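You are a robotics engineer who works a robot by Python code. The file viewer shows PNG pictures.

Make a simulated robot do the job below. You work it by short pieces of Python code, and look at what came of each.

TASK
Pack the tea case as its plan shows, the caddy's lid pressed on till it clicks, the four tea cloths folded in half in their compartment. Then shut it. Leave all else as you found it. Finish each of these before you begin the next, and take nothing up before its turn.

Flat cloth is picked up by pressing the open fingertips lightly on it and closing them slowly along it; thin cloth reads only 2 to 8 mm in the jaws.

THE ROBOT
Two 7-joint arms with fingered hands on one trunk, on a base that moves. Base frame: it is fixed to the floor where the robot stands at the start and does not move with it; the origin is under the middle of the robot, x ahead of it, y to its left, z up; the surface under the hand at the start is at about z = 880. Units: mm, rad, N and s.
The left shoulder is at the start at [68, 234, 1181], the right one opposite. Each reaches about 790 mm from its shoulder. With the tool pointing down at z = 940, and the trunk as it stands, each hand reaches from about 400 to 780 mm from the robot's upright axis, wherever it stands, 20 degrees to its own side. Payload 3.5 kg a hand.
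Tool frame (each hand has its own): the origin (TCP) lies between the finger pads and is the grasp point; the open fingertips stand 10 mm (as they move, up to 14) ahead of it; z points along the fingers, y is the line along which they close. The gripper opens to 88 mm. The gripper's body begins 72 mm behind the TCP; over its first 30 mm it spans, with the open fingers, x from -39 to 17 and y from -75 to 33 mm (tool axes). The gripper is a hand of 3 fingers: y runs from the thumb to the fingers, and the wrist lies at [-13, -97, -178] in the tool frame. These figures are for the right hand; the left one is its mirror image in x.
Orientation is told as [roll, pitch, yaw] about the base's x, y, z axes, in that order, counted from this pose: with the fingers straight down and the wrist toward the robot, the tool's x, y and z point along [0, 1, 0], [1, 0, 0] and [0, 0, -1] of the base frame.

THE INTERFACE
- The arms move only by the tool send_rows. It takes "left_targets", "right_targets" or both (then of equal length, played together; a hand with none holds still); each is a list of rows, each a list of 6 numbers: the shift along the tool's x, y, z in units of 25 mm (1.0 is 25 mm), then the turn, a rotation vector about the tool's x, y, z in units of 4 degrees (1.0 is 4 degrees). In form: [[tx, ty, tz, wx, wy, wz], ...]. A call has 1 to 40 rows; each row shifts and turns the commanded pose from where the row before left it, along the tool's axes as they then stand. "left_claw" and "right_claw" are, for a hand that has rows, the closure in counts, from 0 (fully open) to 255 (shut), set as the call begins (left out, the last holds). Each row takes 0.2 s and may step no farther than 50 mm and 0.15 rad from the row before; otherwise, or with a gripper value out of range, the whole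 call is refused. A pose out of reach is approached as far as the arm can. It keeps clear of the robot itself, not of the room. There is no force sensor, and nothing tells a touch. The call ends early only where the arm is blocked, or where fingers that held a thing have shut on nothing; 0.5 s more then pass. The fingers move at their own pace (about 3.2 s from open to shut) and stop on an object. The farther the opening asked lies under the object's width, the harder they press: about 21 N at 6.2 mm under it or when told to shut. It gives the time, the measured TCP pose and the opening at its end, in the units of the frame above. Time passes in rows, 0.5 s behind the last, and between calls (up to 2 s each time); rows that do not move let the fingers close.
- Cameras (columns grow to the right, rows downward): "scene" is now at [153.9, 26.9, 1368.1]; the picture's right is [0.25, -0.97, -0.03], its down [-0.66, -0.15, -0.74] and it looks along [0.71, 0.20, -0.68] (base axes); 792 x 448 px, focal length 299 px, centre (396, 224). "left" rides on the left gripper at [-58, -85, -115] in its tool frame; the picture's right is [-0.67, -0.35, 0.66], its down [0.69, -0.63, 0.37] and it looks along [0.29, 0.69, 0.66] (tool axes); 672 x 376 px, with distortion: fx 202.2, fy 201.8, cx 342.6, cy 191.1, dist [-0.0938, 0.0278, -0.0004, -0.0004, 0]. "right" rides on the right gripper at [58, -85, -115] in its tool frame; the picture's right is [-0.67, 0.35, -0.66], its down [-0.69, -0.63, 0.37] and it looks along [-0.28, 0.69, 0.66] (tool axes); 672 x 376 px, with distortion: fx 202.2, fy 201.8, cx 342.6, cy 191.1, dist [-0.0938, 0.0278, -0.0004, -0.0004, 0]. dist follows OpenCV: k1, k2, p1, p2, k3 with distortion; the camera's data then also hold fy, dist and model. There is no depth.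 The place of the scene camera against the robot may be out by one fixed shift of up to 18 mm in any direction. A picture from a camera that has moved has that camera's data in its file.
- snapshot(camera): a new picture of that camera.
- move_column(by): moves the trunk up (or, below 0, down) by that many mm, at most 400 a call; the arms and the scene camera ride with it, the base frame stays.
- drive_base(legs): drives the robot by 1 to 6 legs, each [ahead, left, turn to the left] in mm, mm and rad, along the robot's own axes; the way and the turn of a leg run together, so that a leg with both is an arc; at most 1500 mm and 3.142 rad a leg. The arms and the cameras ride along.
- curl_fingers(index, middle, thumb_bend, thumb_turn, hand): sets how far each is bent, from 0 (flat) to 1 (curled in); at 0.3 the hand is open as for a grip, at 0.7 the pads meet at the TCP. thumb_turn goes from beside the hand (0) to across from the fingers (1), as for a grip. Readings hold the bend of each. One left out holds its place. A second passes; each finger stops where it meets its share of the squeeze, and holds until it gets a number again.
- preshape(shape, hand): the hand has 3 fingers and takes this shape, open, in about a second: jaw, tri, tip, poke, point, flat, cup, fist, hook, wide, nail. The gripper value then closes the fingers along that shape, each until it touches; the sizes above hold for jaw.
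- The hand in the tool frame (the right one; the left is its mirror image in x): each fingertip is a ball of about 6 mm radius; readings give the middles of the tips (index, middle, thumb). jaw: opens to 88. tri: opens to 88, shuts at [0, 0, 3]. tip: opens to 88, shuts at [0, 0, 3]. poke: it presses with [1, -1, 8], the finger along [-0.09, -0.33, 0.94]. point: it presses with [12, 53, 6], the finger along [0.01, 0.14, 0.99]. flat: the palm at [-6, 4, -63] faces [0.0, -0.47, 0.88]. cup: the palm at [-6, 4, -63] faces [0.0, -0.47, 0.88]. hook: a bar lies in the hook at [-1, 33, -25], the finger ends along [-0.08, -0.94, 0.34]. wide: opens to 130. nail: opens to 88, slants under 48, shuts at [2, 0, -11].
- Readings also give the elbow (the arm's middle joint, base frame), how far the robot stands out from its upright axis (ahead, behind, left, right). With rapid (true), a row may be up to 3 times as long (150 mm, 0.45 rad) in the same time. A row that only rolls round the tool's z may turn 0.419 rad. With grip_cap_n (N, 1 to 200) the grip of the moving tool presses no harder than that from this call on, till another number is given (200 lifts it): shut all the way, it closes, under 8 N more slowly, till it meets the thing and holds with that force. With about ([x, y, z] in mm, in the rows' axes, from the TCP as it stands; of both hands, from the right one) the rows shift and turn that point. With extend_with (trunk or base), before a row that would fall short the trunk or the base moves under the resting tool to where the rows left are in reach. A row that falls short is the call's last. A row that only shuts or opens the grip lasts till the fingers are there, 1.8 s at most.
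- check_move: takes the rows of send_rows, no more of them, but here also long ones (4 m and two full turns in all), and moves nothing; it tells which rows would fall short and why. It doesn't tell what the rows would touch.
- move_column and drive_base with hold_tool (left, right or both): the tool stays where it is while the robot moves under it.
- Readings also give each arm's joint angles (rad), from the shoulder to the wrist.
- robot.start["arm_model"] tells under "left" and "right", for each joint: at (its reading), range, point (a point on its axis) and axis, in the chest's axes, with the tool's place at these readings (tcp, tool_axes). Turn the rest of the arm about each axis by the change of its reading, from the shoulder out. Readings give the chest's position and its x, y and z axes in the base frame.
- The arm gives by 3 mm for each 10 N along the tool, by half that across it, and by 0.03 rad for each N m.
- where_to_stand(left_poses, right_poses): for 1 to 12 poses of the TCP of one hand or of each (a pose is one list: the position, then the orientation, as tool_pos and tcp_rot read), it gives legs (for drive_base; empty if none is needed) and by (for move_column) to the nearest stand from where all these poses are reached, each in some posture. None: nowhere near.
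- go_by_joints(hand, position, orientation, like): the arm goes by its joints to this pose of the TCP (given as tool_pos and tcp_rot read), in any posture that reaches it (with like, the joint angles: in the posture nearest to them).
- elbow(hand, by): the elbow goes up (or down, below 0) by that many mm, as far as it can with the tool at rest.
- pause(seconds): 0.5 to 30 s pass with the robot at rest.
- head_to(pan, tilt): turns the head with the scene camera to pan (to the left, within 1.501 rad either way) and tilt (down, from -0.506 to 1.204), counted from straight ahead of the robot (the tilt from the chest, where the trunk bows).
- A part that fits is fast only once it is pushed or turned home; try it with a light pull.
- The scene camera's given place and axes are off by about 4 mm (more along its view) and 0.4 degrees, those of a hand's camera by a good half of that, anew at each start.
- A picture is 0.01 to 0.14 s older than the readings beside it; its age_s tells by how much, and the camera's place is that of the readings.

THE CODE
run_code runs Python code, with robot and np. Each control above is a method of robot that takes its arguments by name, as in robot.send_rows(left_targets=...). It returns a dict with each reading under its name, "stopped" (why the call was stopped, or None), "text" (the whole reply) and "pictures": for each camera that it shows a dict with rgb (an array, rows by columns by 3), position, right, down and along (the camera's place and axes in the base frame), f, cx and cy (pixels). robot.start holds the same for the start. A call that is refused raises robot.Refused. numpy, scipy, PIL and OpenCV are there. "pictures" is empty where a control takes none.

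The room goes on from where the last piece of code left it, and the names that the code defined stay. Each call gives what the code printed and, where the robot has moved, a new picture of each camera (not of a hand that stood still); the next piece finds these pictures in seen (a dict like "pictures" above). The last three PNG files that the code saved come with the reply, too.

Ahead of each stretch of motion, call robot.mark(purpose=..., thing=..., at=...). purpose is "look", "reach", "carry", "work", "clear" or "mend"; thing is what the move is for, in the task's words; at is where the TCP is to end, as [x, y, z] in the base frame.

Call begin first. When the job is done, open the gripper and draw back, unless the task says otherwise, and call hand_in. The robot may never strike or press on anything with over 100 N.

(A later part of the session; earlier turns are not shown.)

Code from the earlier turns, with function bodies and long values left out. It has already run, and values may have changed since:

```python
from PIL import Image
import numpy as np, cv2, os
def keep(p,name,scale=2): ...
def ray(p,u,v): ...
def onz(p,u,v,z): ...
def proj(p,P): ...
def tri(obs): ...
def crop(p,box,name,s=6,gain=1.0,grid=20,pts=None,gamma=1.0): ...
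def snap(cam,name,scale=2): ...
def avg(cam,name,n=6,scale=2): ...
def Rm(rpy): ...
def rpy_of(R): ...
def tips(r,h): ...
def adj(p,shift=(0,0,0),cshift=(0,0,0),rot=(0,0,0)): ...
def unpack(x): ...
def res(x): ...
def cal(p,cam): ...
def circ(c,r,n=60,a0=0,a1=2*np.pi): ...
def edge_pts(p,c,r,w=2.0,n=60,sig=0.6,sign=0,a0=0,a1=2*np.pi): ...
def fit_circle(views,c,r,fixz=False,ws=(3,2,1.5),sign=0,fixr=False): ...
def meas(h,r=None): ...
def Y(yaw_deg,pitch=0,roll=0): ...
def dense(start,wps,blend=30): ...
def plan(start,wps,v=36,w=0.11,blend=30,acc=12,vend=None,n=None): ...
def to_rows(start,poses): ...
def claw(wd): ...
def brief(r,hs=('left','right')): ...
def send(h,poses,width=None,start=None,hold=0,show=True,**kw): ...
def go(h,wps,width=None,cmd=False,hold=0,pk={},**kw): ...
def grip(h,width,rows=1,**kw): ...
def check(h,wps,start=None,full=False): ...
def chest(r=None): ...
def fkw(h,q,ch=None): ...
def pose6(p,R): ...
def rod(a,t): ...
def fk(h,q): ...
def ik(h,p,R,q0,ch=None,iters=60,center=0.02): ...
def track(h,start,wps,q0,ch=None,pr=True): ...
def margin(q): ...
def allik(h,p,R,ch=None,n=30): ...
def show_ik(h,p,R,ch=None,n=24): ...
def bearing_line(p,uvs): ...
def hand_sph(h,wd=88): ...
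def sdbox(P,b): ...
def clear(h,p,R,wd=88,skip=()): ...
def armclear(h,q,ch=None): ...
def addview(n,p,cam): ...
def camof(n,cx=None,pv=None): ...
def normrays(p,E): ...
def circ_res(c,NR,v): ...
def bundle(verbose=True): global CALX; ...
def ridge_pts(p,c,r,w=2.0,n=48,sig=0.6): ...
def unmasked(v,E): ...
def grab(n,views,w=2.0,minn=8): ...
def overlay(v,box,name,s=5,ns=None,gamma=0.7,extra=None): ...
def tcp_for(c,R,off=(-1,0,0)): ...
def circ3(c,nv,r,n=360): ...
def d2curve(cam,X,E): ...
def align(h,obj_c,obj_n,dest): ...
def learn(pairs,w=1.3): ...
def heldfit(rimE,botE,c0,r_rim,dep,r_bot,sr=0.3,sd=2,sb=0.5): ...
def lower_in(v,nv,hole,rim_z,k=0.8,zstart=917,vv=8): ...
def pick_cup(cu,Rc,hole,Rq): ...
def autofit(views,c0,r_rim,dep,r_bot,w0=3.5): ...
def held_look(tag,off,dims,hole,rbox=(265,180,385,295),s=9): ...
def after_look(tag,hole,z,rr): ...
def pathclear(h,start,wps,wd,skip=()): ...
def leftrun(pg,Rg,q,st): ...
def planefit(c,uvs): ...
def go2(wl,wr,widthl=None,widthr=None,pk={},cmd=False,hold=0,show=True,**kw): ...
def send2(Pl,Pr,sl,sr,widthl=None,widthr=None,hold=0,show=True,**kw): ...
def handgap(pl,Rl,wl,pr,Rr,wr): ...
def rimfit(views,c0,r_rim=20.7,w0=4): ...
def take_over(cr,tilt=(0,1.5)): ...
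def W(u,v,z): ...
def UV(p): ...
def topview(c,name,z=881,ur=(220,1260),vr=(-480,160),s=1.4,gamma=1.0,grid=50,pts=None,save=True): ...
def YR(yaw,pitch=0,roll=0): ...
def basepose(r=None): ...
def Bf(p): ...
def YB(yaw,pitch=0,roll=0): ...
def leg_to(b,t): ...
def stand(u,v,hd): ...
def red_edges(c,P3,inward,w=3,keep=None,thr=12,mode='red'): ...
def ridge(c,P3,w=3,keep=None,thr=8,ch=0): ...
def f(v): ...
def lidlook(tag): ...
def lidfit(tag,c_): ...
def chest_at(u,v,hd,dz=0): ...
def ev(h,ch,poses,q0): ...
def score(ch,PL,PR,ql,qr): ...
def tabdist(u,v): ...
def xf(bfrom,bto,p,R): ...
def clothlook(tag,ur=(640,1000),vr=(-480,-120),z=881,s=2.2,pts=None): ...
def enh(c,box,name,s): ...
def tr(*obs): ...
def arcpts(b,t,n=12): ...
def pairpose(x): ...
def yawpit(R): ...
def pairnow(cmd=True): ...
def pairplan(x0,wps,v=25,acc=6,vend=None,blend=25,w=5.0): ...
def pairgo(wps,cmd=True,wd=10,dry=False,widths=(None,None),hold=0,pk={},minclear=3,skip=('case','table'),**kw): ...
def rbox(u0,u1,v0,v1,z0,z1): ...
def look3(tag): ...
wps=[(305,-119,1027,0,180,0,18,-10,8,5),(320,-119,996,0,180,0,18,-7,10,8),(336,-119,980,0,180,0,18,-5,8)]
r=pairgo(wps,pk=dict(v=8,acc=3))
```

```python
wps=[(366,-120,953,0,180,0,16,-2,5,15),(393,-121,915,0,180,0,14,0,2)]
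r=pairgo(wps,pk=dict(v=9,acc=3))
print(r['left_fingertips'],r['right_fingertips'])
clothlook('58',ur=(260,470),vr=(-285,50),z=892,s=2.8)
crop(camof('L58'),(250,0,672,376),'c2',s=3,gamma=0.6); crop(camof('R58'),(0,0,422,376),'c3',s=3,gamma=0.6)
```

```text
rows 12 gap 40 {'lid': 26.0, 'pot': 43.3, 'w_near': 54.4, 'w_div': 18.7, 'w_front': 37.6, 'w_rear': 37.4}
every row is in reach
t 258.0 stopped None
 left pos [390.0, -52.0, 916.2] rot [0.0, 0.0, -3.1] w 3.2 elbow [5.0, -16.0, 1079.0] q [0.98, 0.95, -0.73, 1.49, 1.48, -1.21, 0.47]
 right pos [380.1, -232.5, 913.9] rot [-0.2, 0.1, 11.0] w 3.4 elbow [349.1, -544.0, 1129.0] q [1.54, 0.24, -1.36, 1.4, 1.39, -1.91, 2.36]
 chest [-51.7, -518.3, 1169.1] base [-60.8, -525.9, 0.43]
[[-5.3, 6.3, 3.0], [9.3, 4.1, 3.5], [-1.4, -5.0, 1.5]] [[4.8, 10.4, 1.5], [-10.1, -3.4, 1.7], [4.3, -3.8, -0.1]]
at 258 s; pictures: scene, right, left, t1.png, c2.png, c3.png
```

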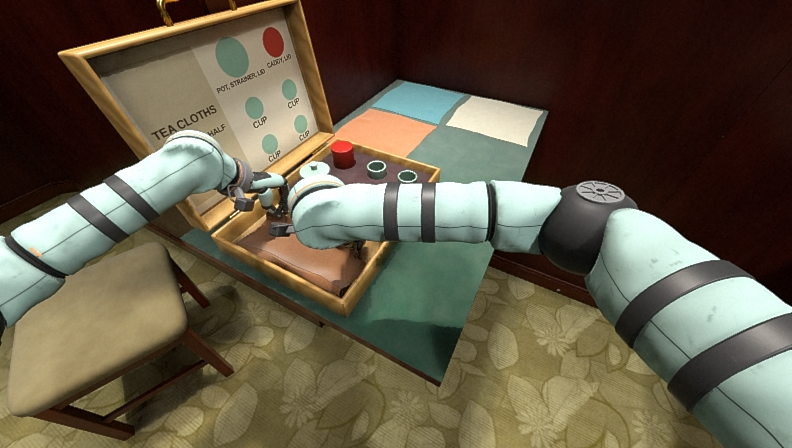

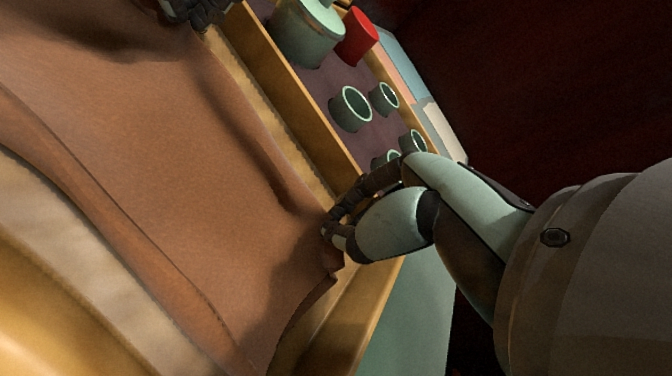

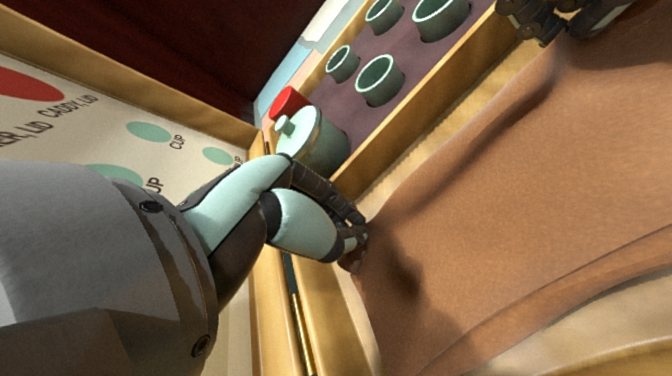

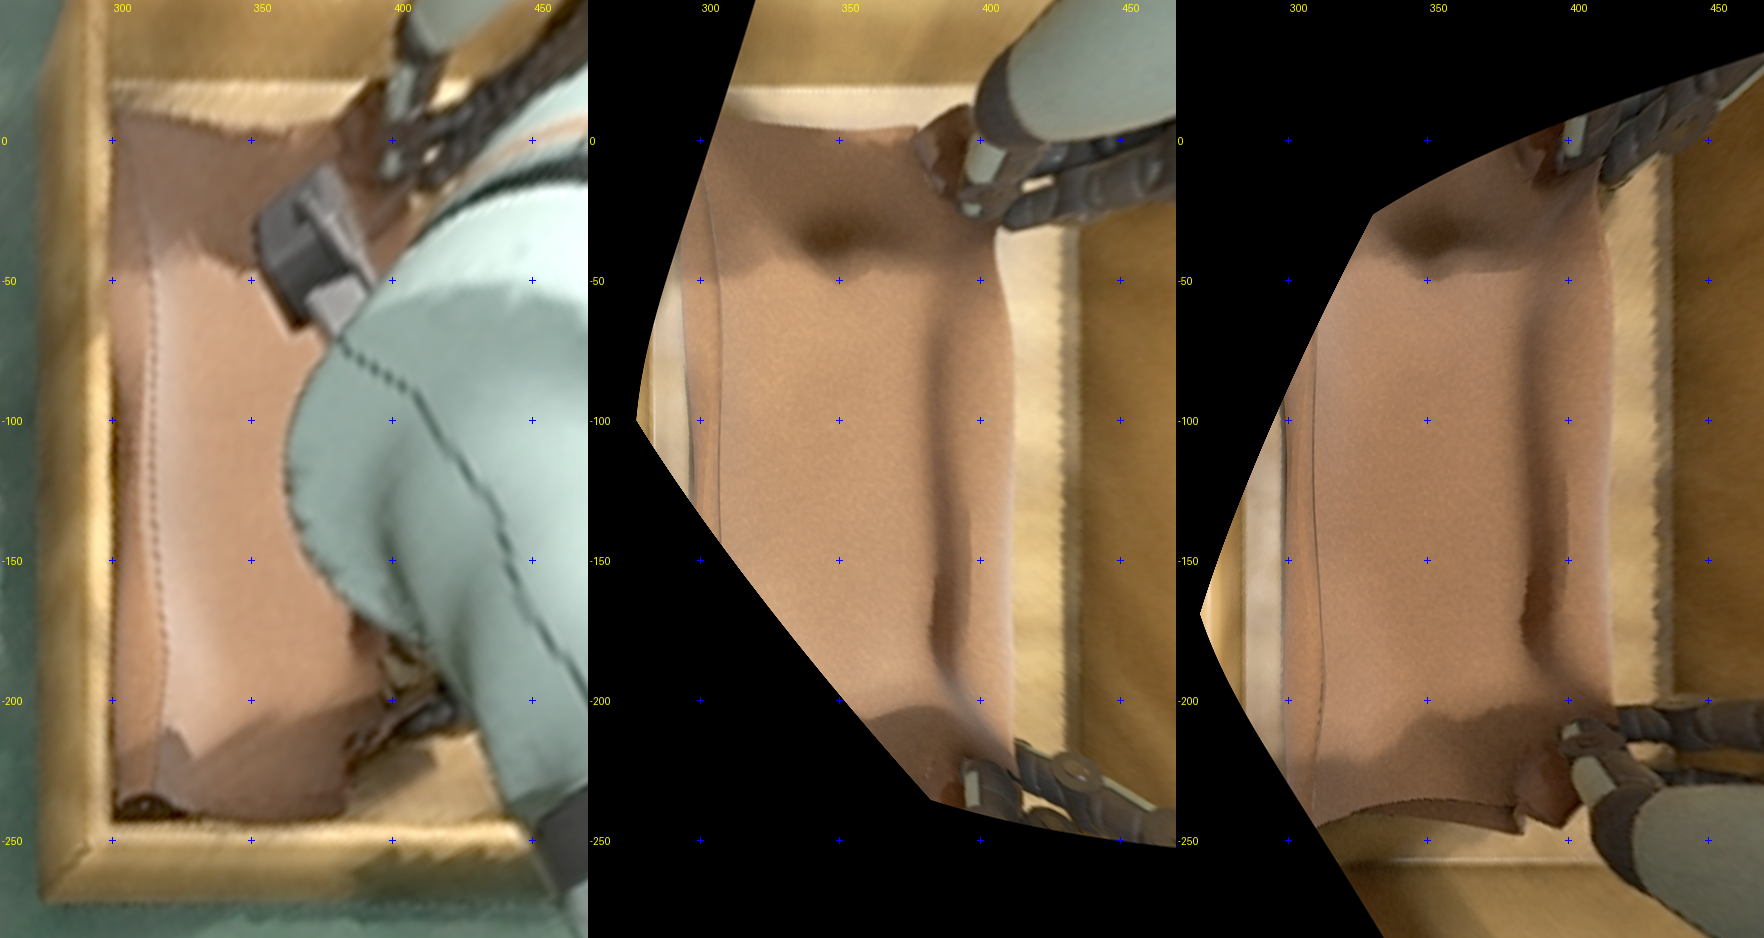

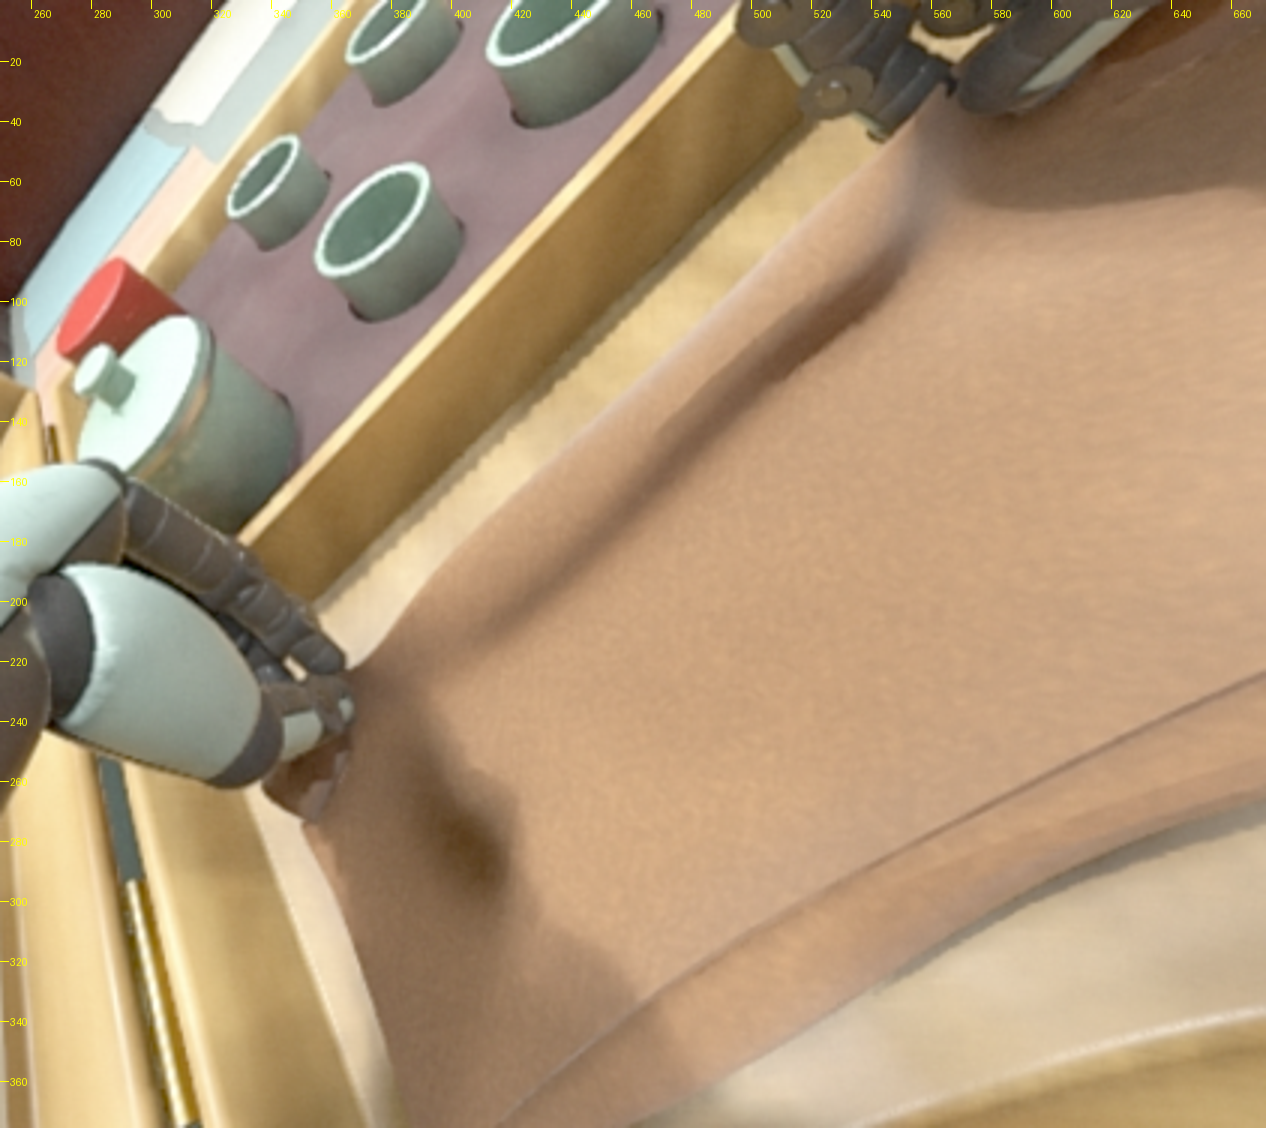

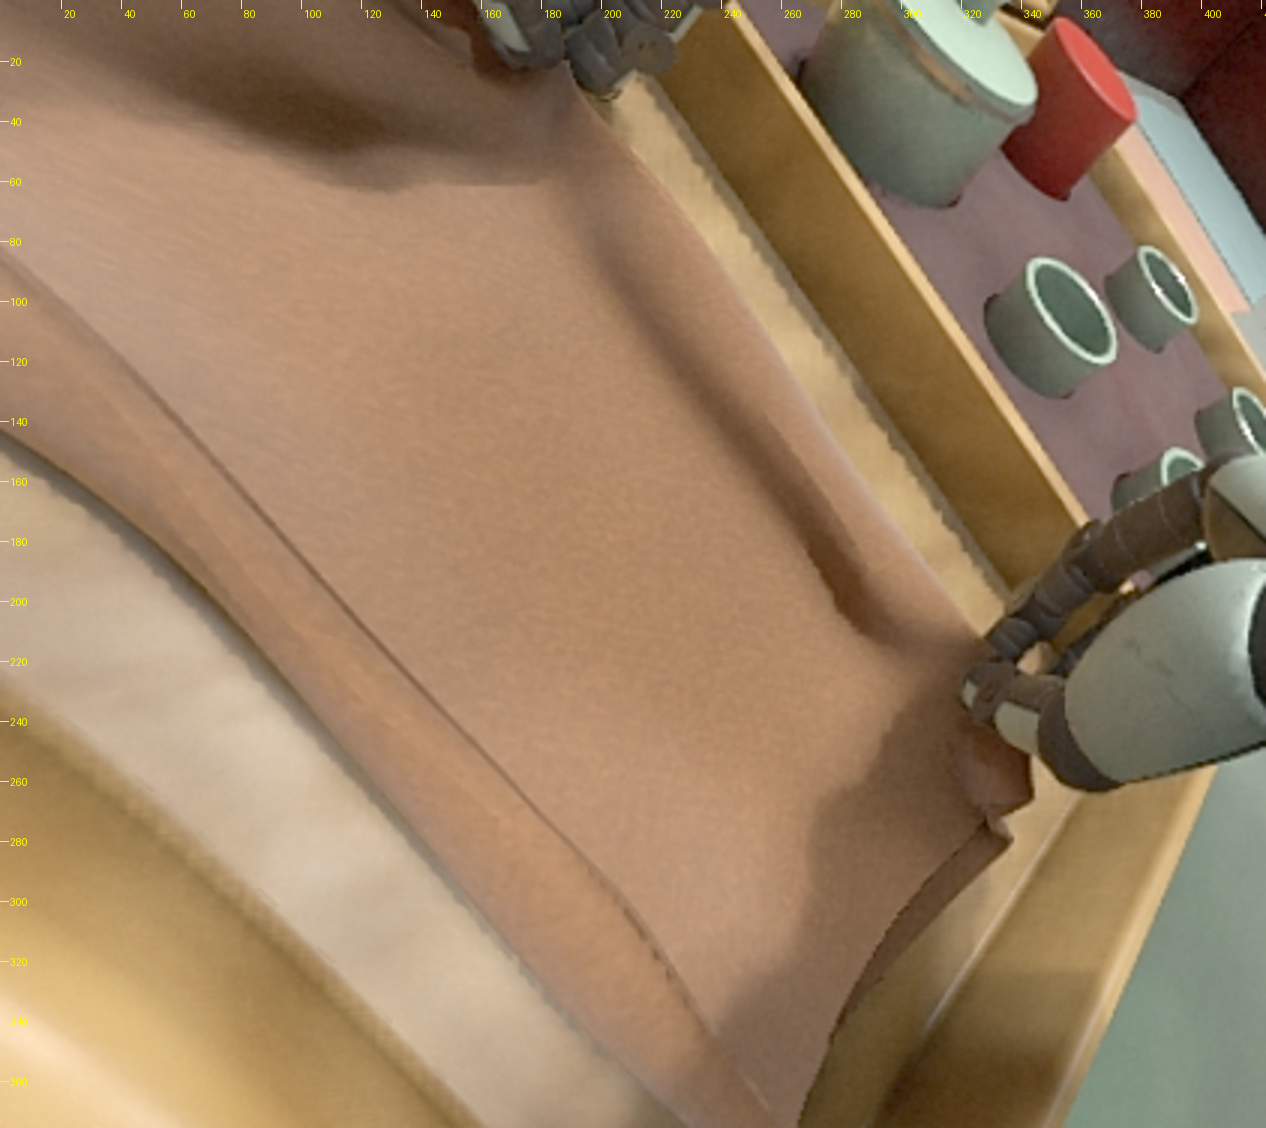

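```python
b=avg('scene','h58',8,0); addview('H58',b,'scene')
crop(camof('H58'),(300,240,380,310),'c',s=14,gamma=0.6,grid=10)
crop(camof('H57'),(300,240,380,310),'c2',s=14,gamma=0.6,grid=10)
crop(camof('H58'),(225,215,305,285),'c3',s=14,gamma=0.6,grid=10)
```

```text
at 258 s; pictures: c.png, c2.png, c3.png
```

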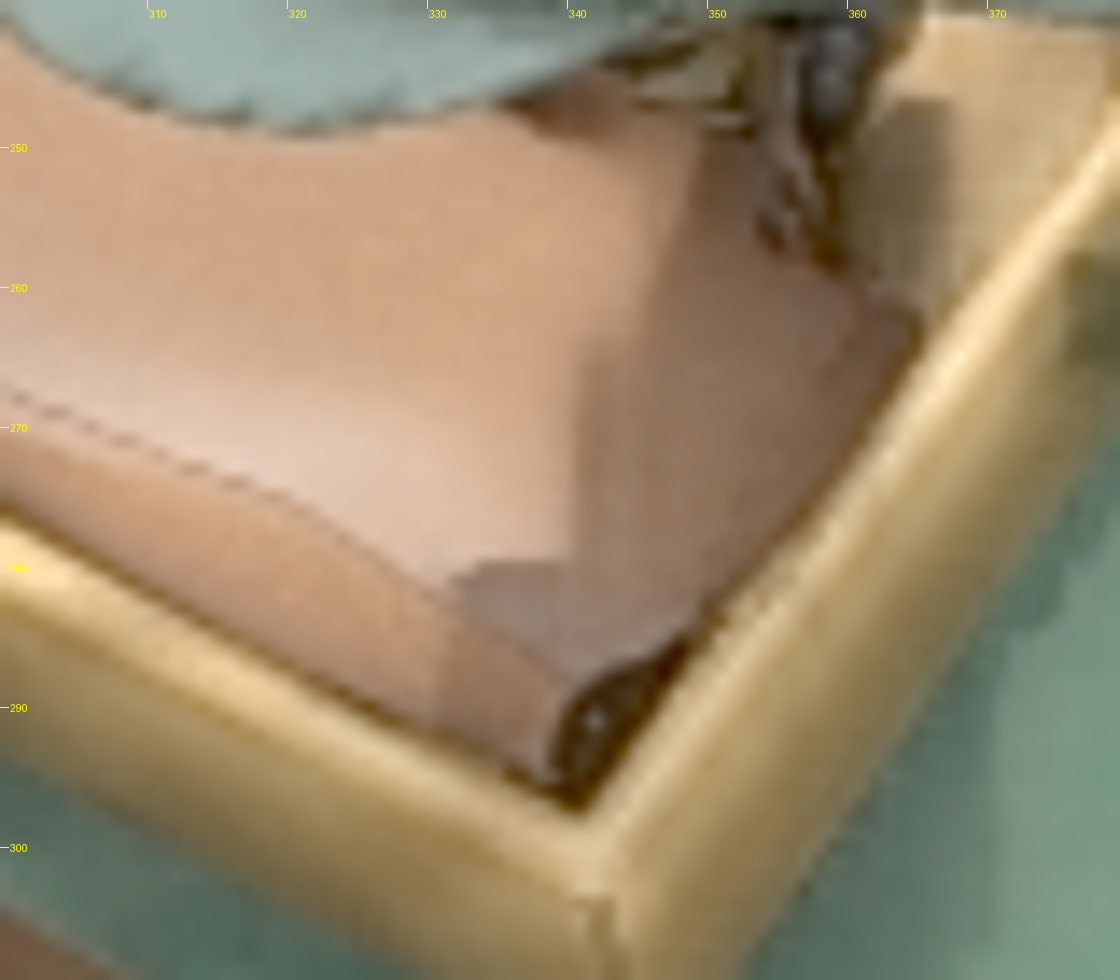

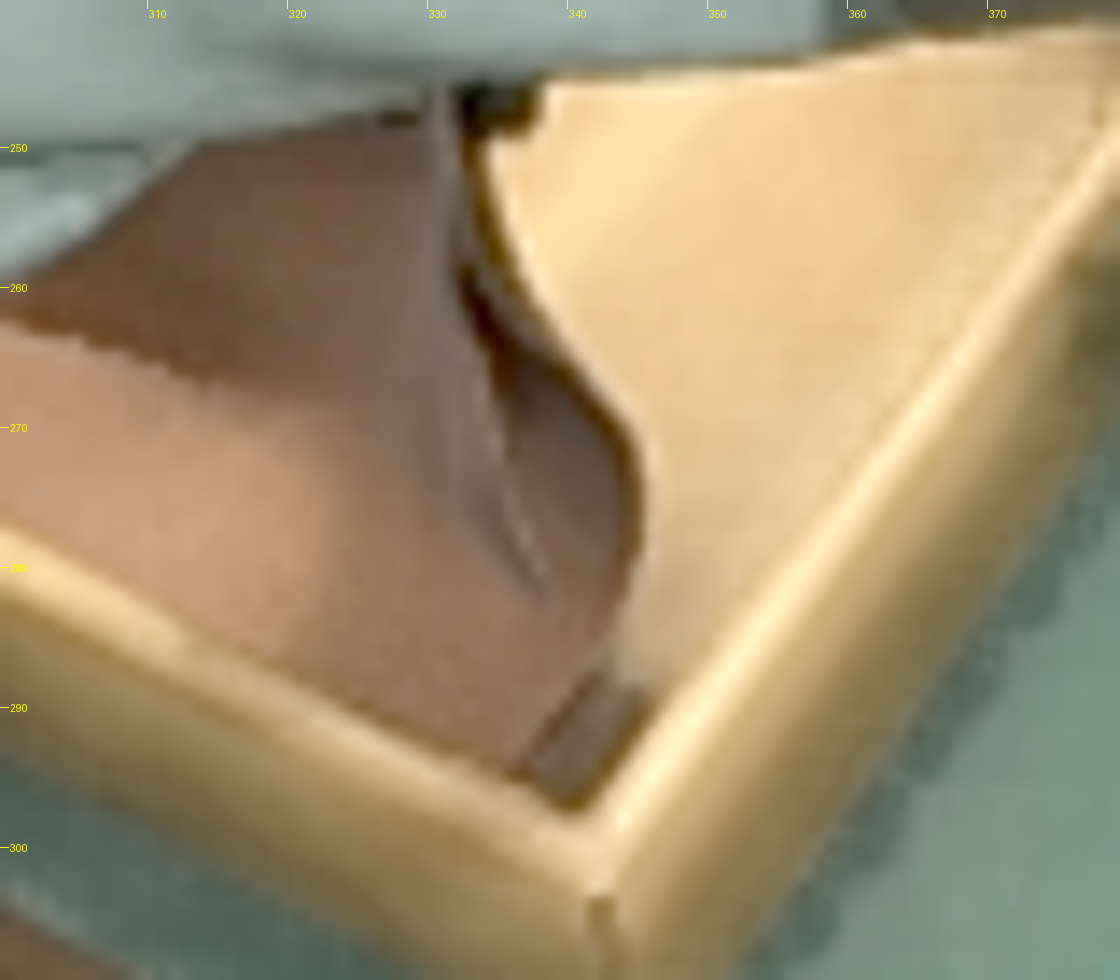

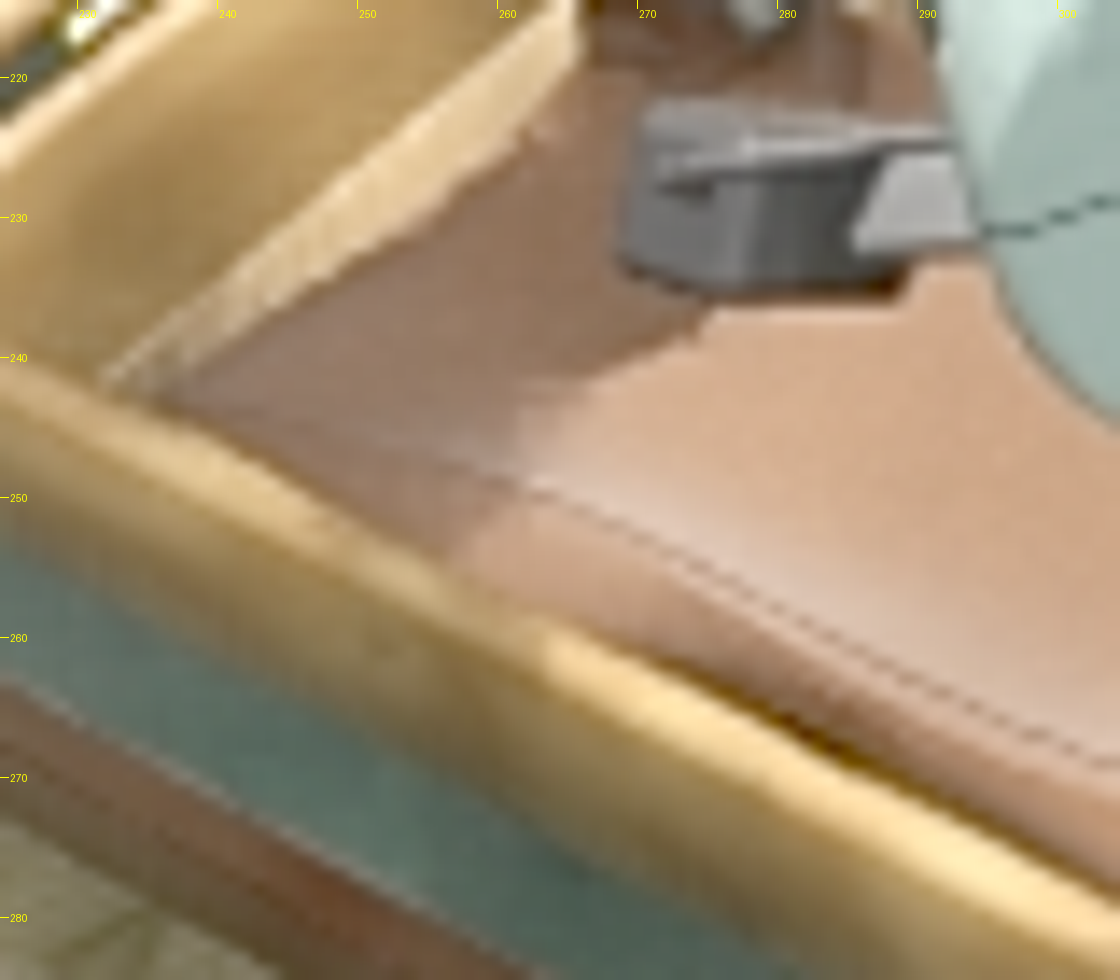

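```python
robot.mark(purpose='mend',thing="tea cloth (pink)",at=[float(x) for x in W(322,-211,1004)])
wps=[(407,-121,950,0,180,0,14,0,5,15),(388,-121,978,0,180,0,15,-2,8,15),(360,-121,1003,0,180,0,16,-5,8,15),(322,-121,1008,0,180,0,18,-7,8)]
r=pairgo(wps,pk=dict(v=11,acc=3,vend=2))
print(r['left_fingertips'],r['right_fingertips'])
look3('59')
crop(camof('H59'),(290,225,380,310),'c',s=12,gamma=0.6,grid=10)
crop(camof('L59'),(250,0,672,376),'c2',s=3,gamma=0.6); crop(camof('R59'),(0,0,422,376),'c3',s=3,gamma=0.6)
```

```text
rows 17 gap 40 {'lid': 26.3, 'pot': 35.6, 'w_div': 18.3, 'w_front': 37.6, 'w_rear': 37.6}
every row is in reach
t 261.6 stopped None
 left pos [318.9, -48.5, 1011.4] rot [-0.1, -6.7, -3.2] w 3.2 elbow [-78.0, 16.0, 1129.0] q [0.87, 1.27, -0.57, 1.87, 1.62, -1.19, 0.58]
 right pos [309.6, -227.9, 1003.8] rot [-0.1, -7.2, 14.8] w 3.4 elbow [339.0, -522.0, 1197.0] q [1.76, 0.22, -1.36, 1.63, 1.65, -2.18, 2.67]
 chest [-52.7, -518.2, 1169.1] base [-60.8, -525.9, 0.43]
[[-5.3, 6.3, 3.0], [9.3, 4.1, 3.5], [-1.4, -5.0, 1.5]] [[4.8, 10.4, 1.5], [-10.1, -3.4, 1.7], [4.3, -3.8, -0.1]]
at 262 s; pictures: scene, right, left, c.png, c2.png, c3.png
```

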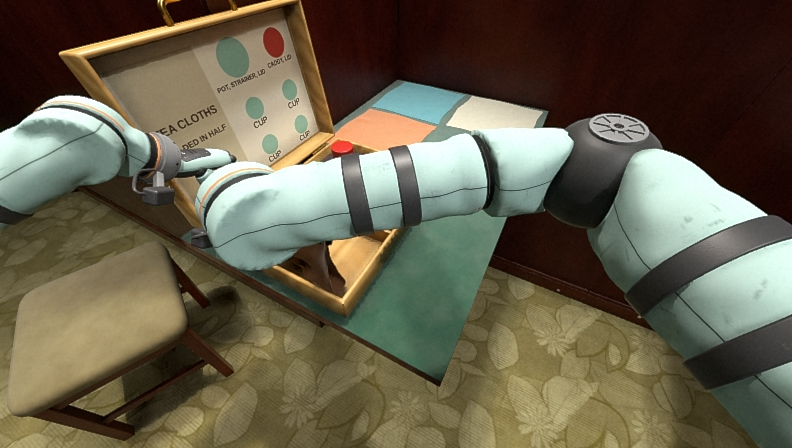

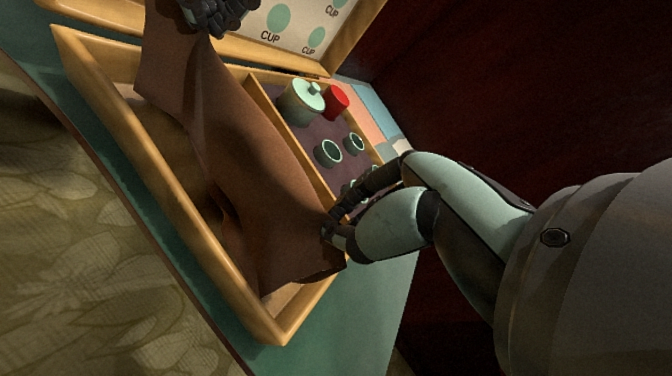

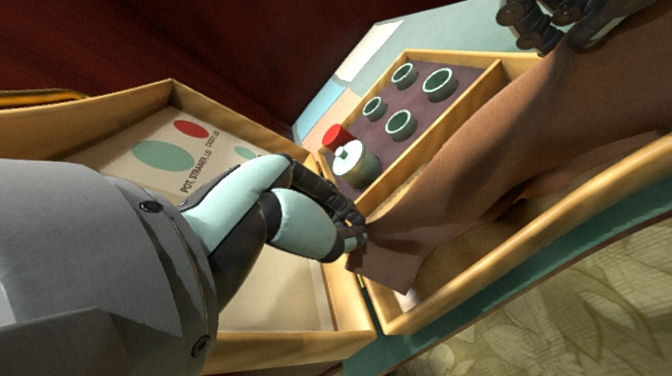

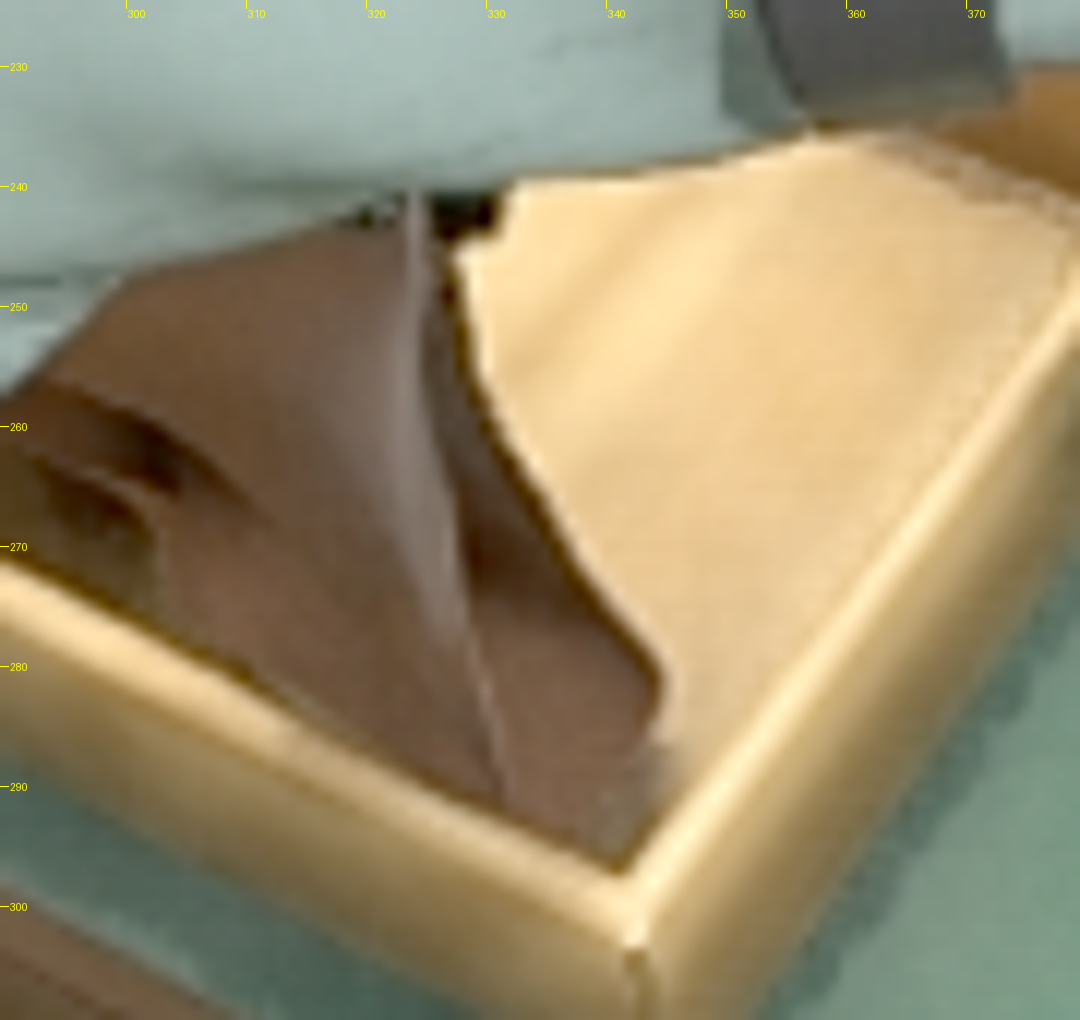

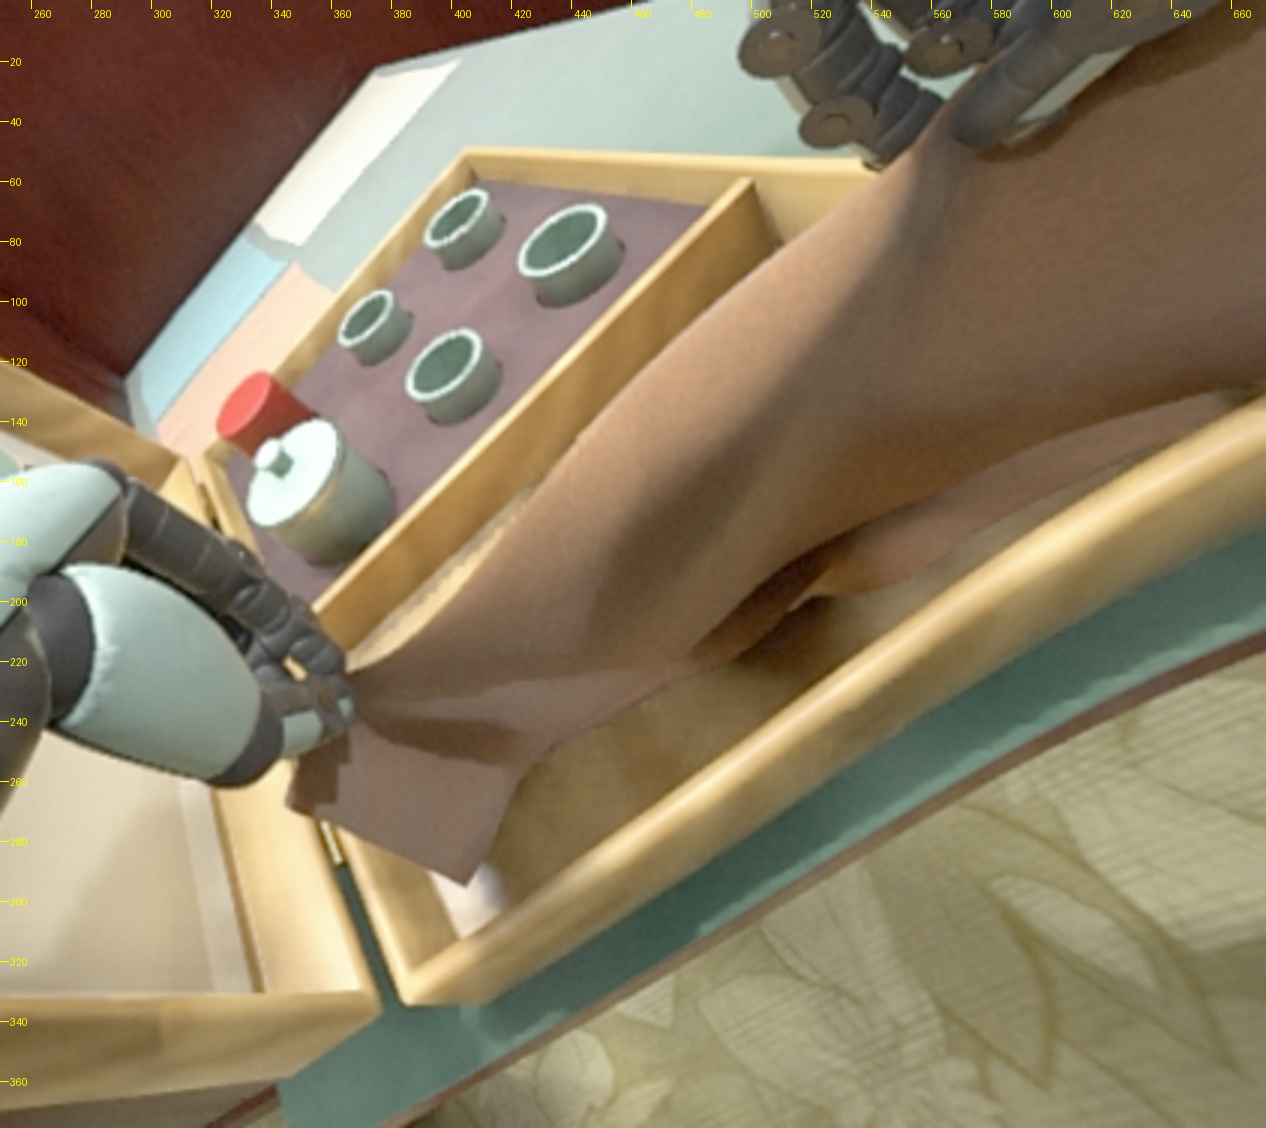

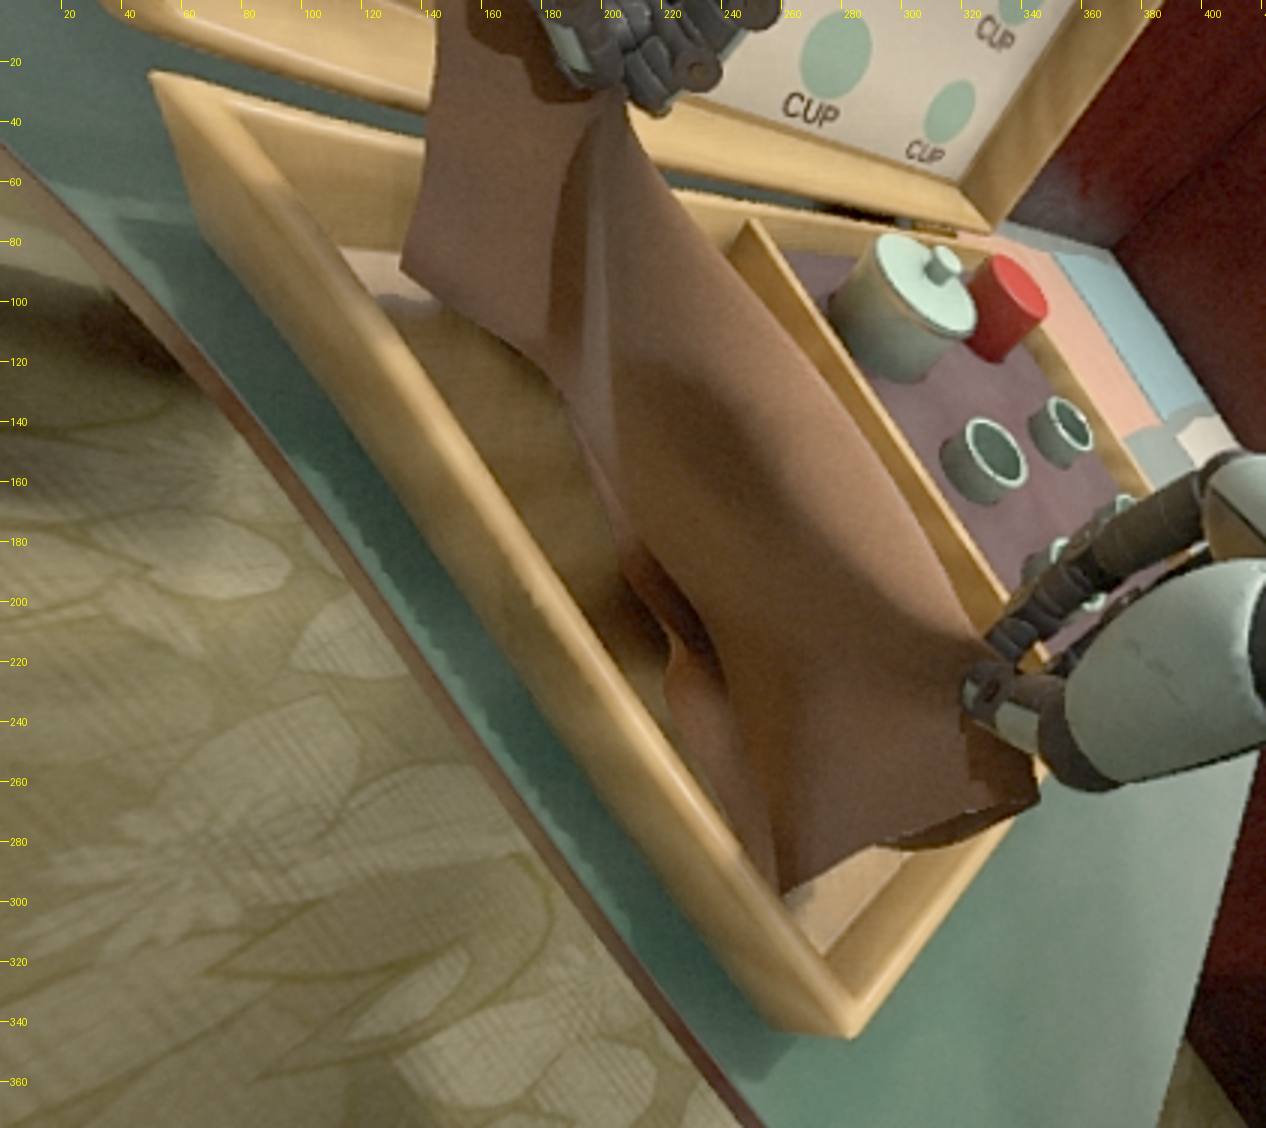

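```python
ims=[]
for k in 'HLR':
    topview(camof(k+'59'),'t1',z=890,ur=(260,400),vr=(-285,50),s=3.6,gamma=0.5,grid=25); ims.append(np.array(Image.open('t1.png')))
Image.fromarray(np.hstack(ims)).save('t1.png')
print('near-left',tr(('L59',405,294),('R59',133,89)))
print('near-right',tr(('H59',331.5,290),('R59',260,297)))
for k in 'LR': print(UV(camof(k+'59')['position']))
```

```text
near-left (array([303.1,   2.5, 904.2]), [0.6, 0.6])
near-right (array([ 293.9, -229.7,  910.5]), [2.1, 2.1])
[ 222.157  -87.938 1117.151]
[ 214.286 -184.762 1103.791]
at 262 s; pictures: t1.png
```

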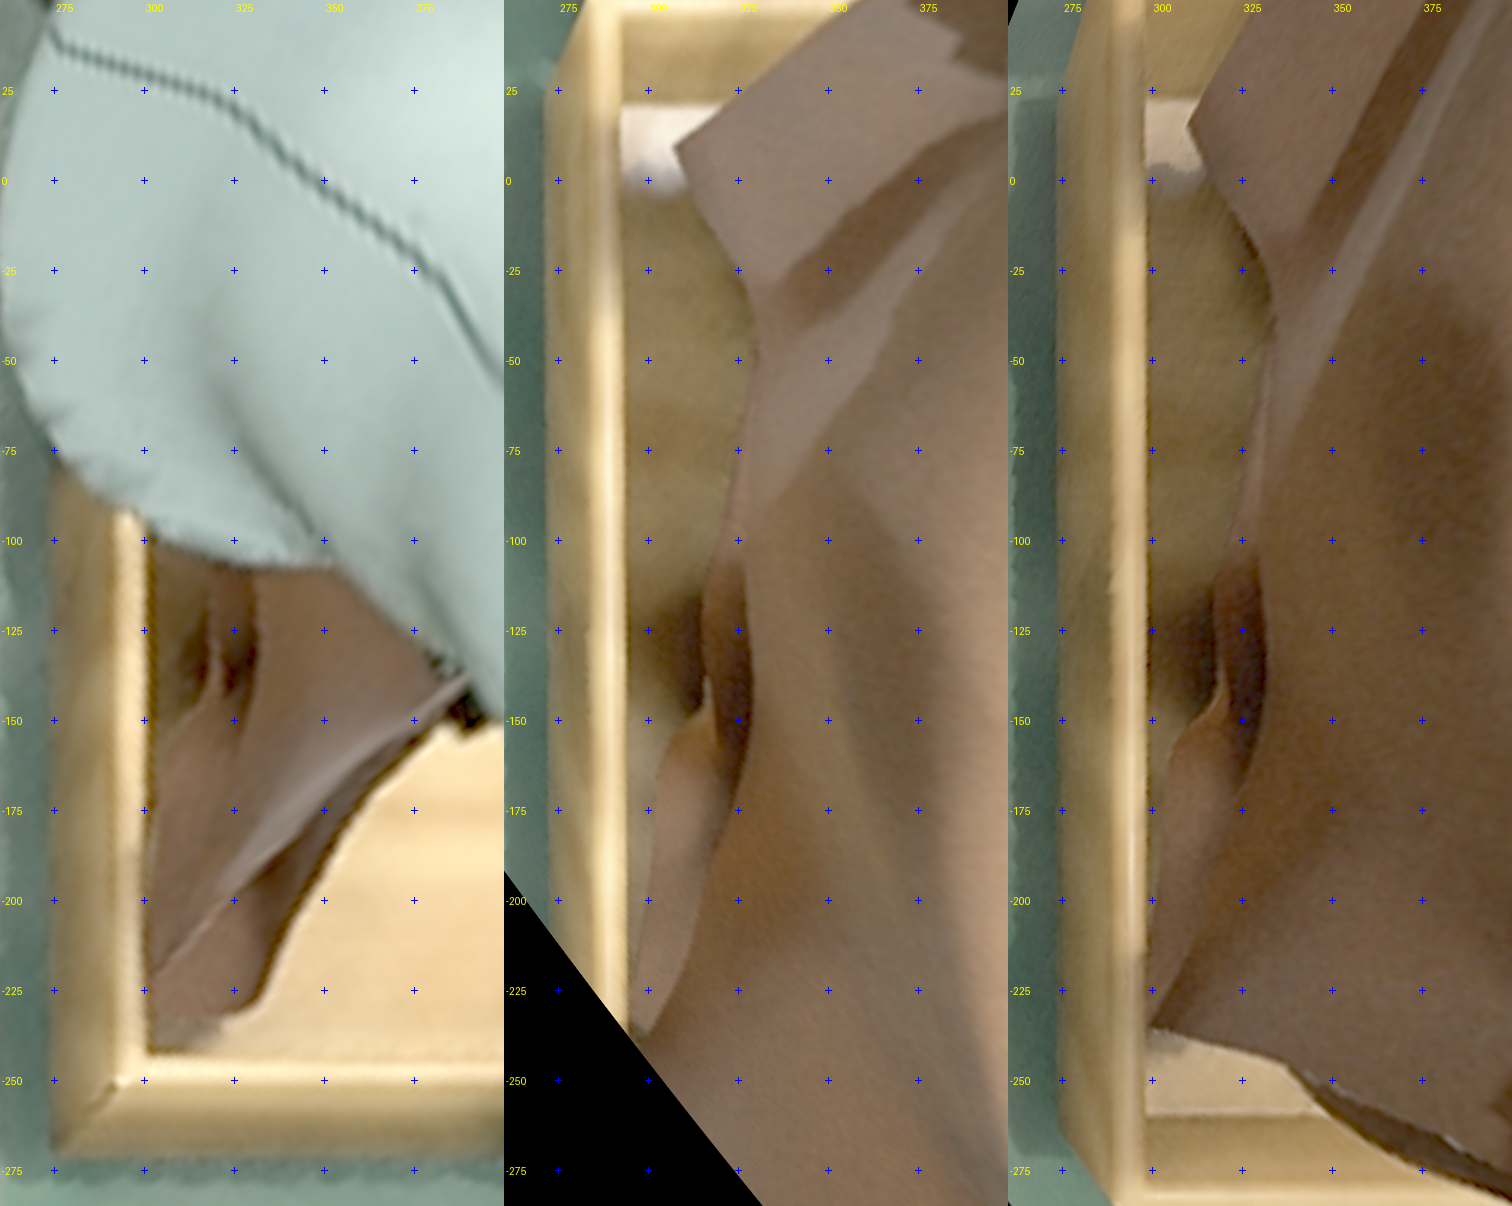

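```python
robot.mark(purpose='mend',thing="tea cloth (pink)",at=[float(x) for x in W(340,-210,1004)])
r=pairgo([(308,-120,1045,0,181,0,18,-9,8,10),(294,-120,1056,0,181,0,18,-10,8)],pk=dict(v=12,acc=4,vend=2),show=False)
look3('60a')
r=pairgo([(342,-120,1010,0,181,0,18,-7,8)],pk=dict(v=26,acc=22,vend=14))
print(r['left_fingertips'],r['right_fingertips'])
look3('60')
def floorview(tags,z=890,ur=(260,420),s=3.2,name='t1'):
    ims=[]
    for k in tags:
        topview(camof(k),name,z=z,ur=ur,vr=(-285,50),s=s,gamma=0.5,grid=25); ims.append(np.array(Image.open(name+'.png')))
    Image.fromarray(np.hstack(ims)).save(name+'.png')
floorview(['H60a','L60a','R60a'],name='t2'); floorview(['H60','L60','R60'])
```

```text
rows 9 gap 52 {'lid': 44.5}
every row is in reach
rows 4 gap 52 {'lid': 40.8}
every row is in reach
t 266.7 stopped None
 left pos [339.6, -48.5, 1013.8] rot [-0.3, -7.2, -3.2] w 3.2 elbow [-59.0, 13.0, 1125.0] q [0.93, 1.22, -0.59, 1.8, 1.61, -1.2, 0.57]
 right pos [329.3, -228.9, 1005.6] rot [-0.2, -7.3, 14.8] w 3.4 elbow [345.0, -530.0, 1187.0] q [1.72, 0.25, -1.33, 1.61, 1.6, -2.18, 2.6]
 chest [-52.4, -518.3, 1168.8] base [-60.8, -525.9, 0.43]
[[-5.3, 6.3, 3.0], [9.3, 4.1, 3.5], [-1.4, -5.0, 1.5]] [[4.8, 10.4, 1.5], [-10.1, -3.4, 1.7], [4.3, -3.8, -0.1]]
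at 267 s; pictures: scene, right, left, t2.png, t1.png
```

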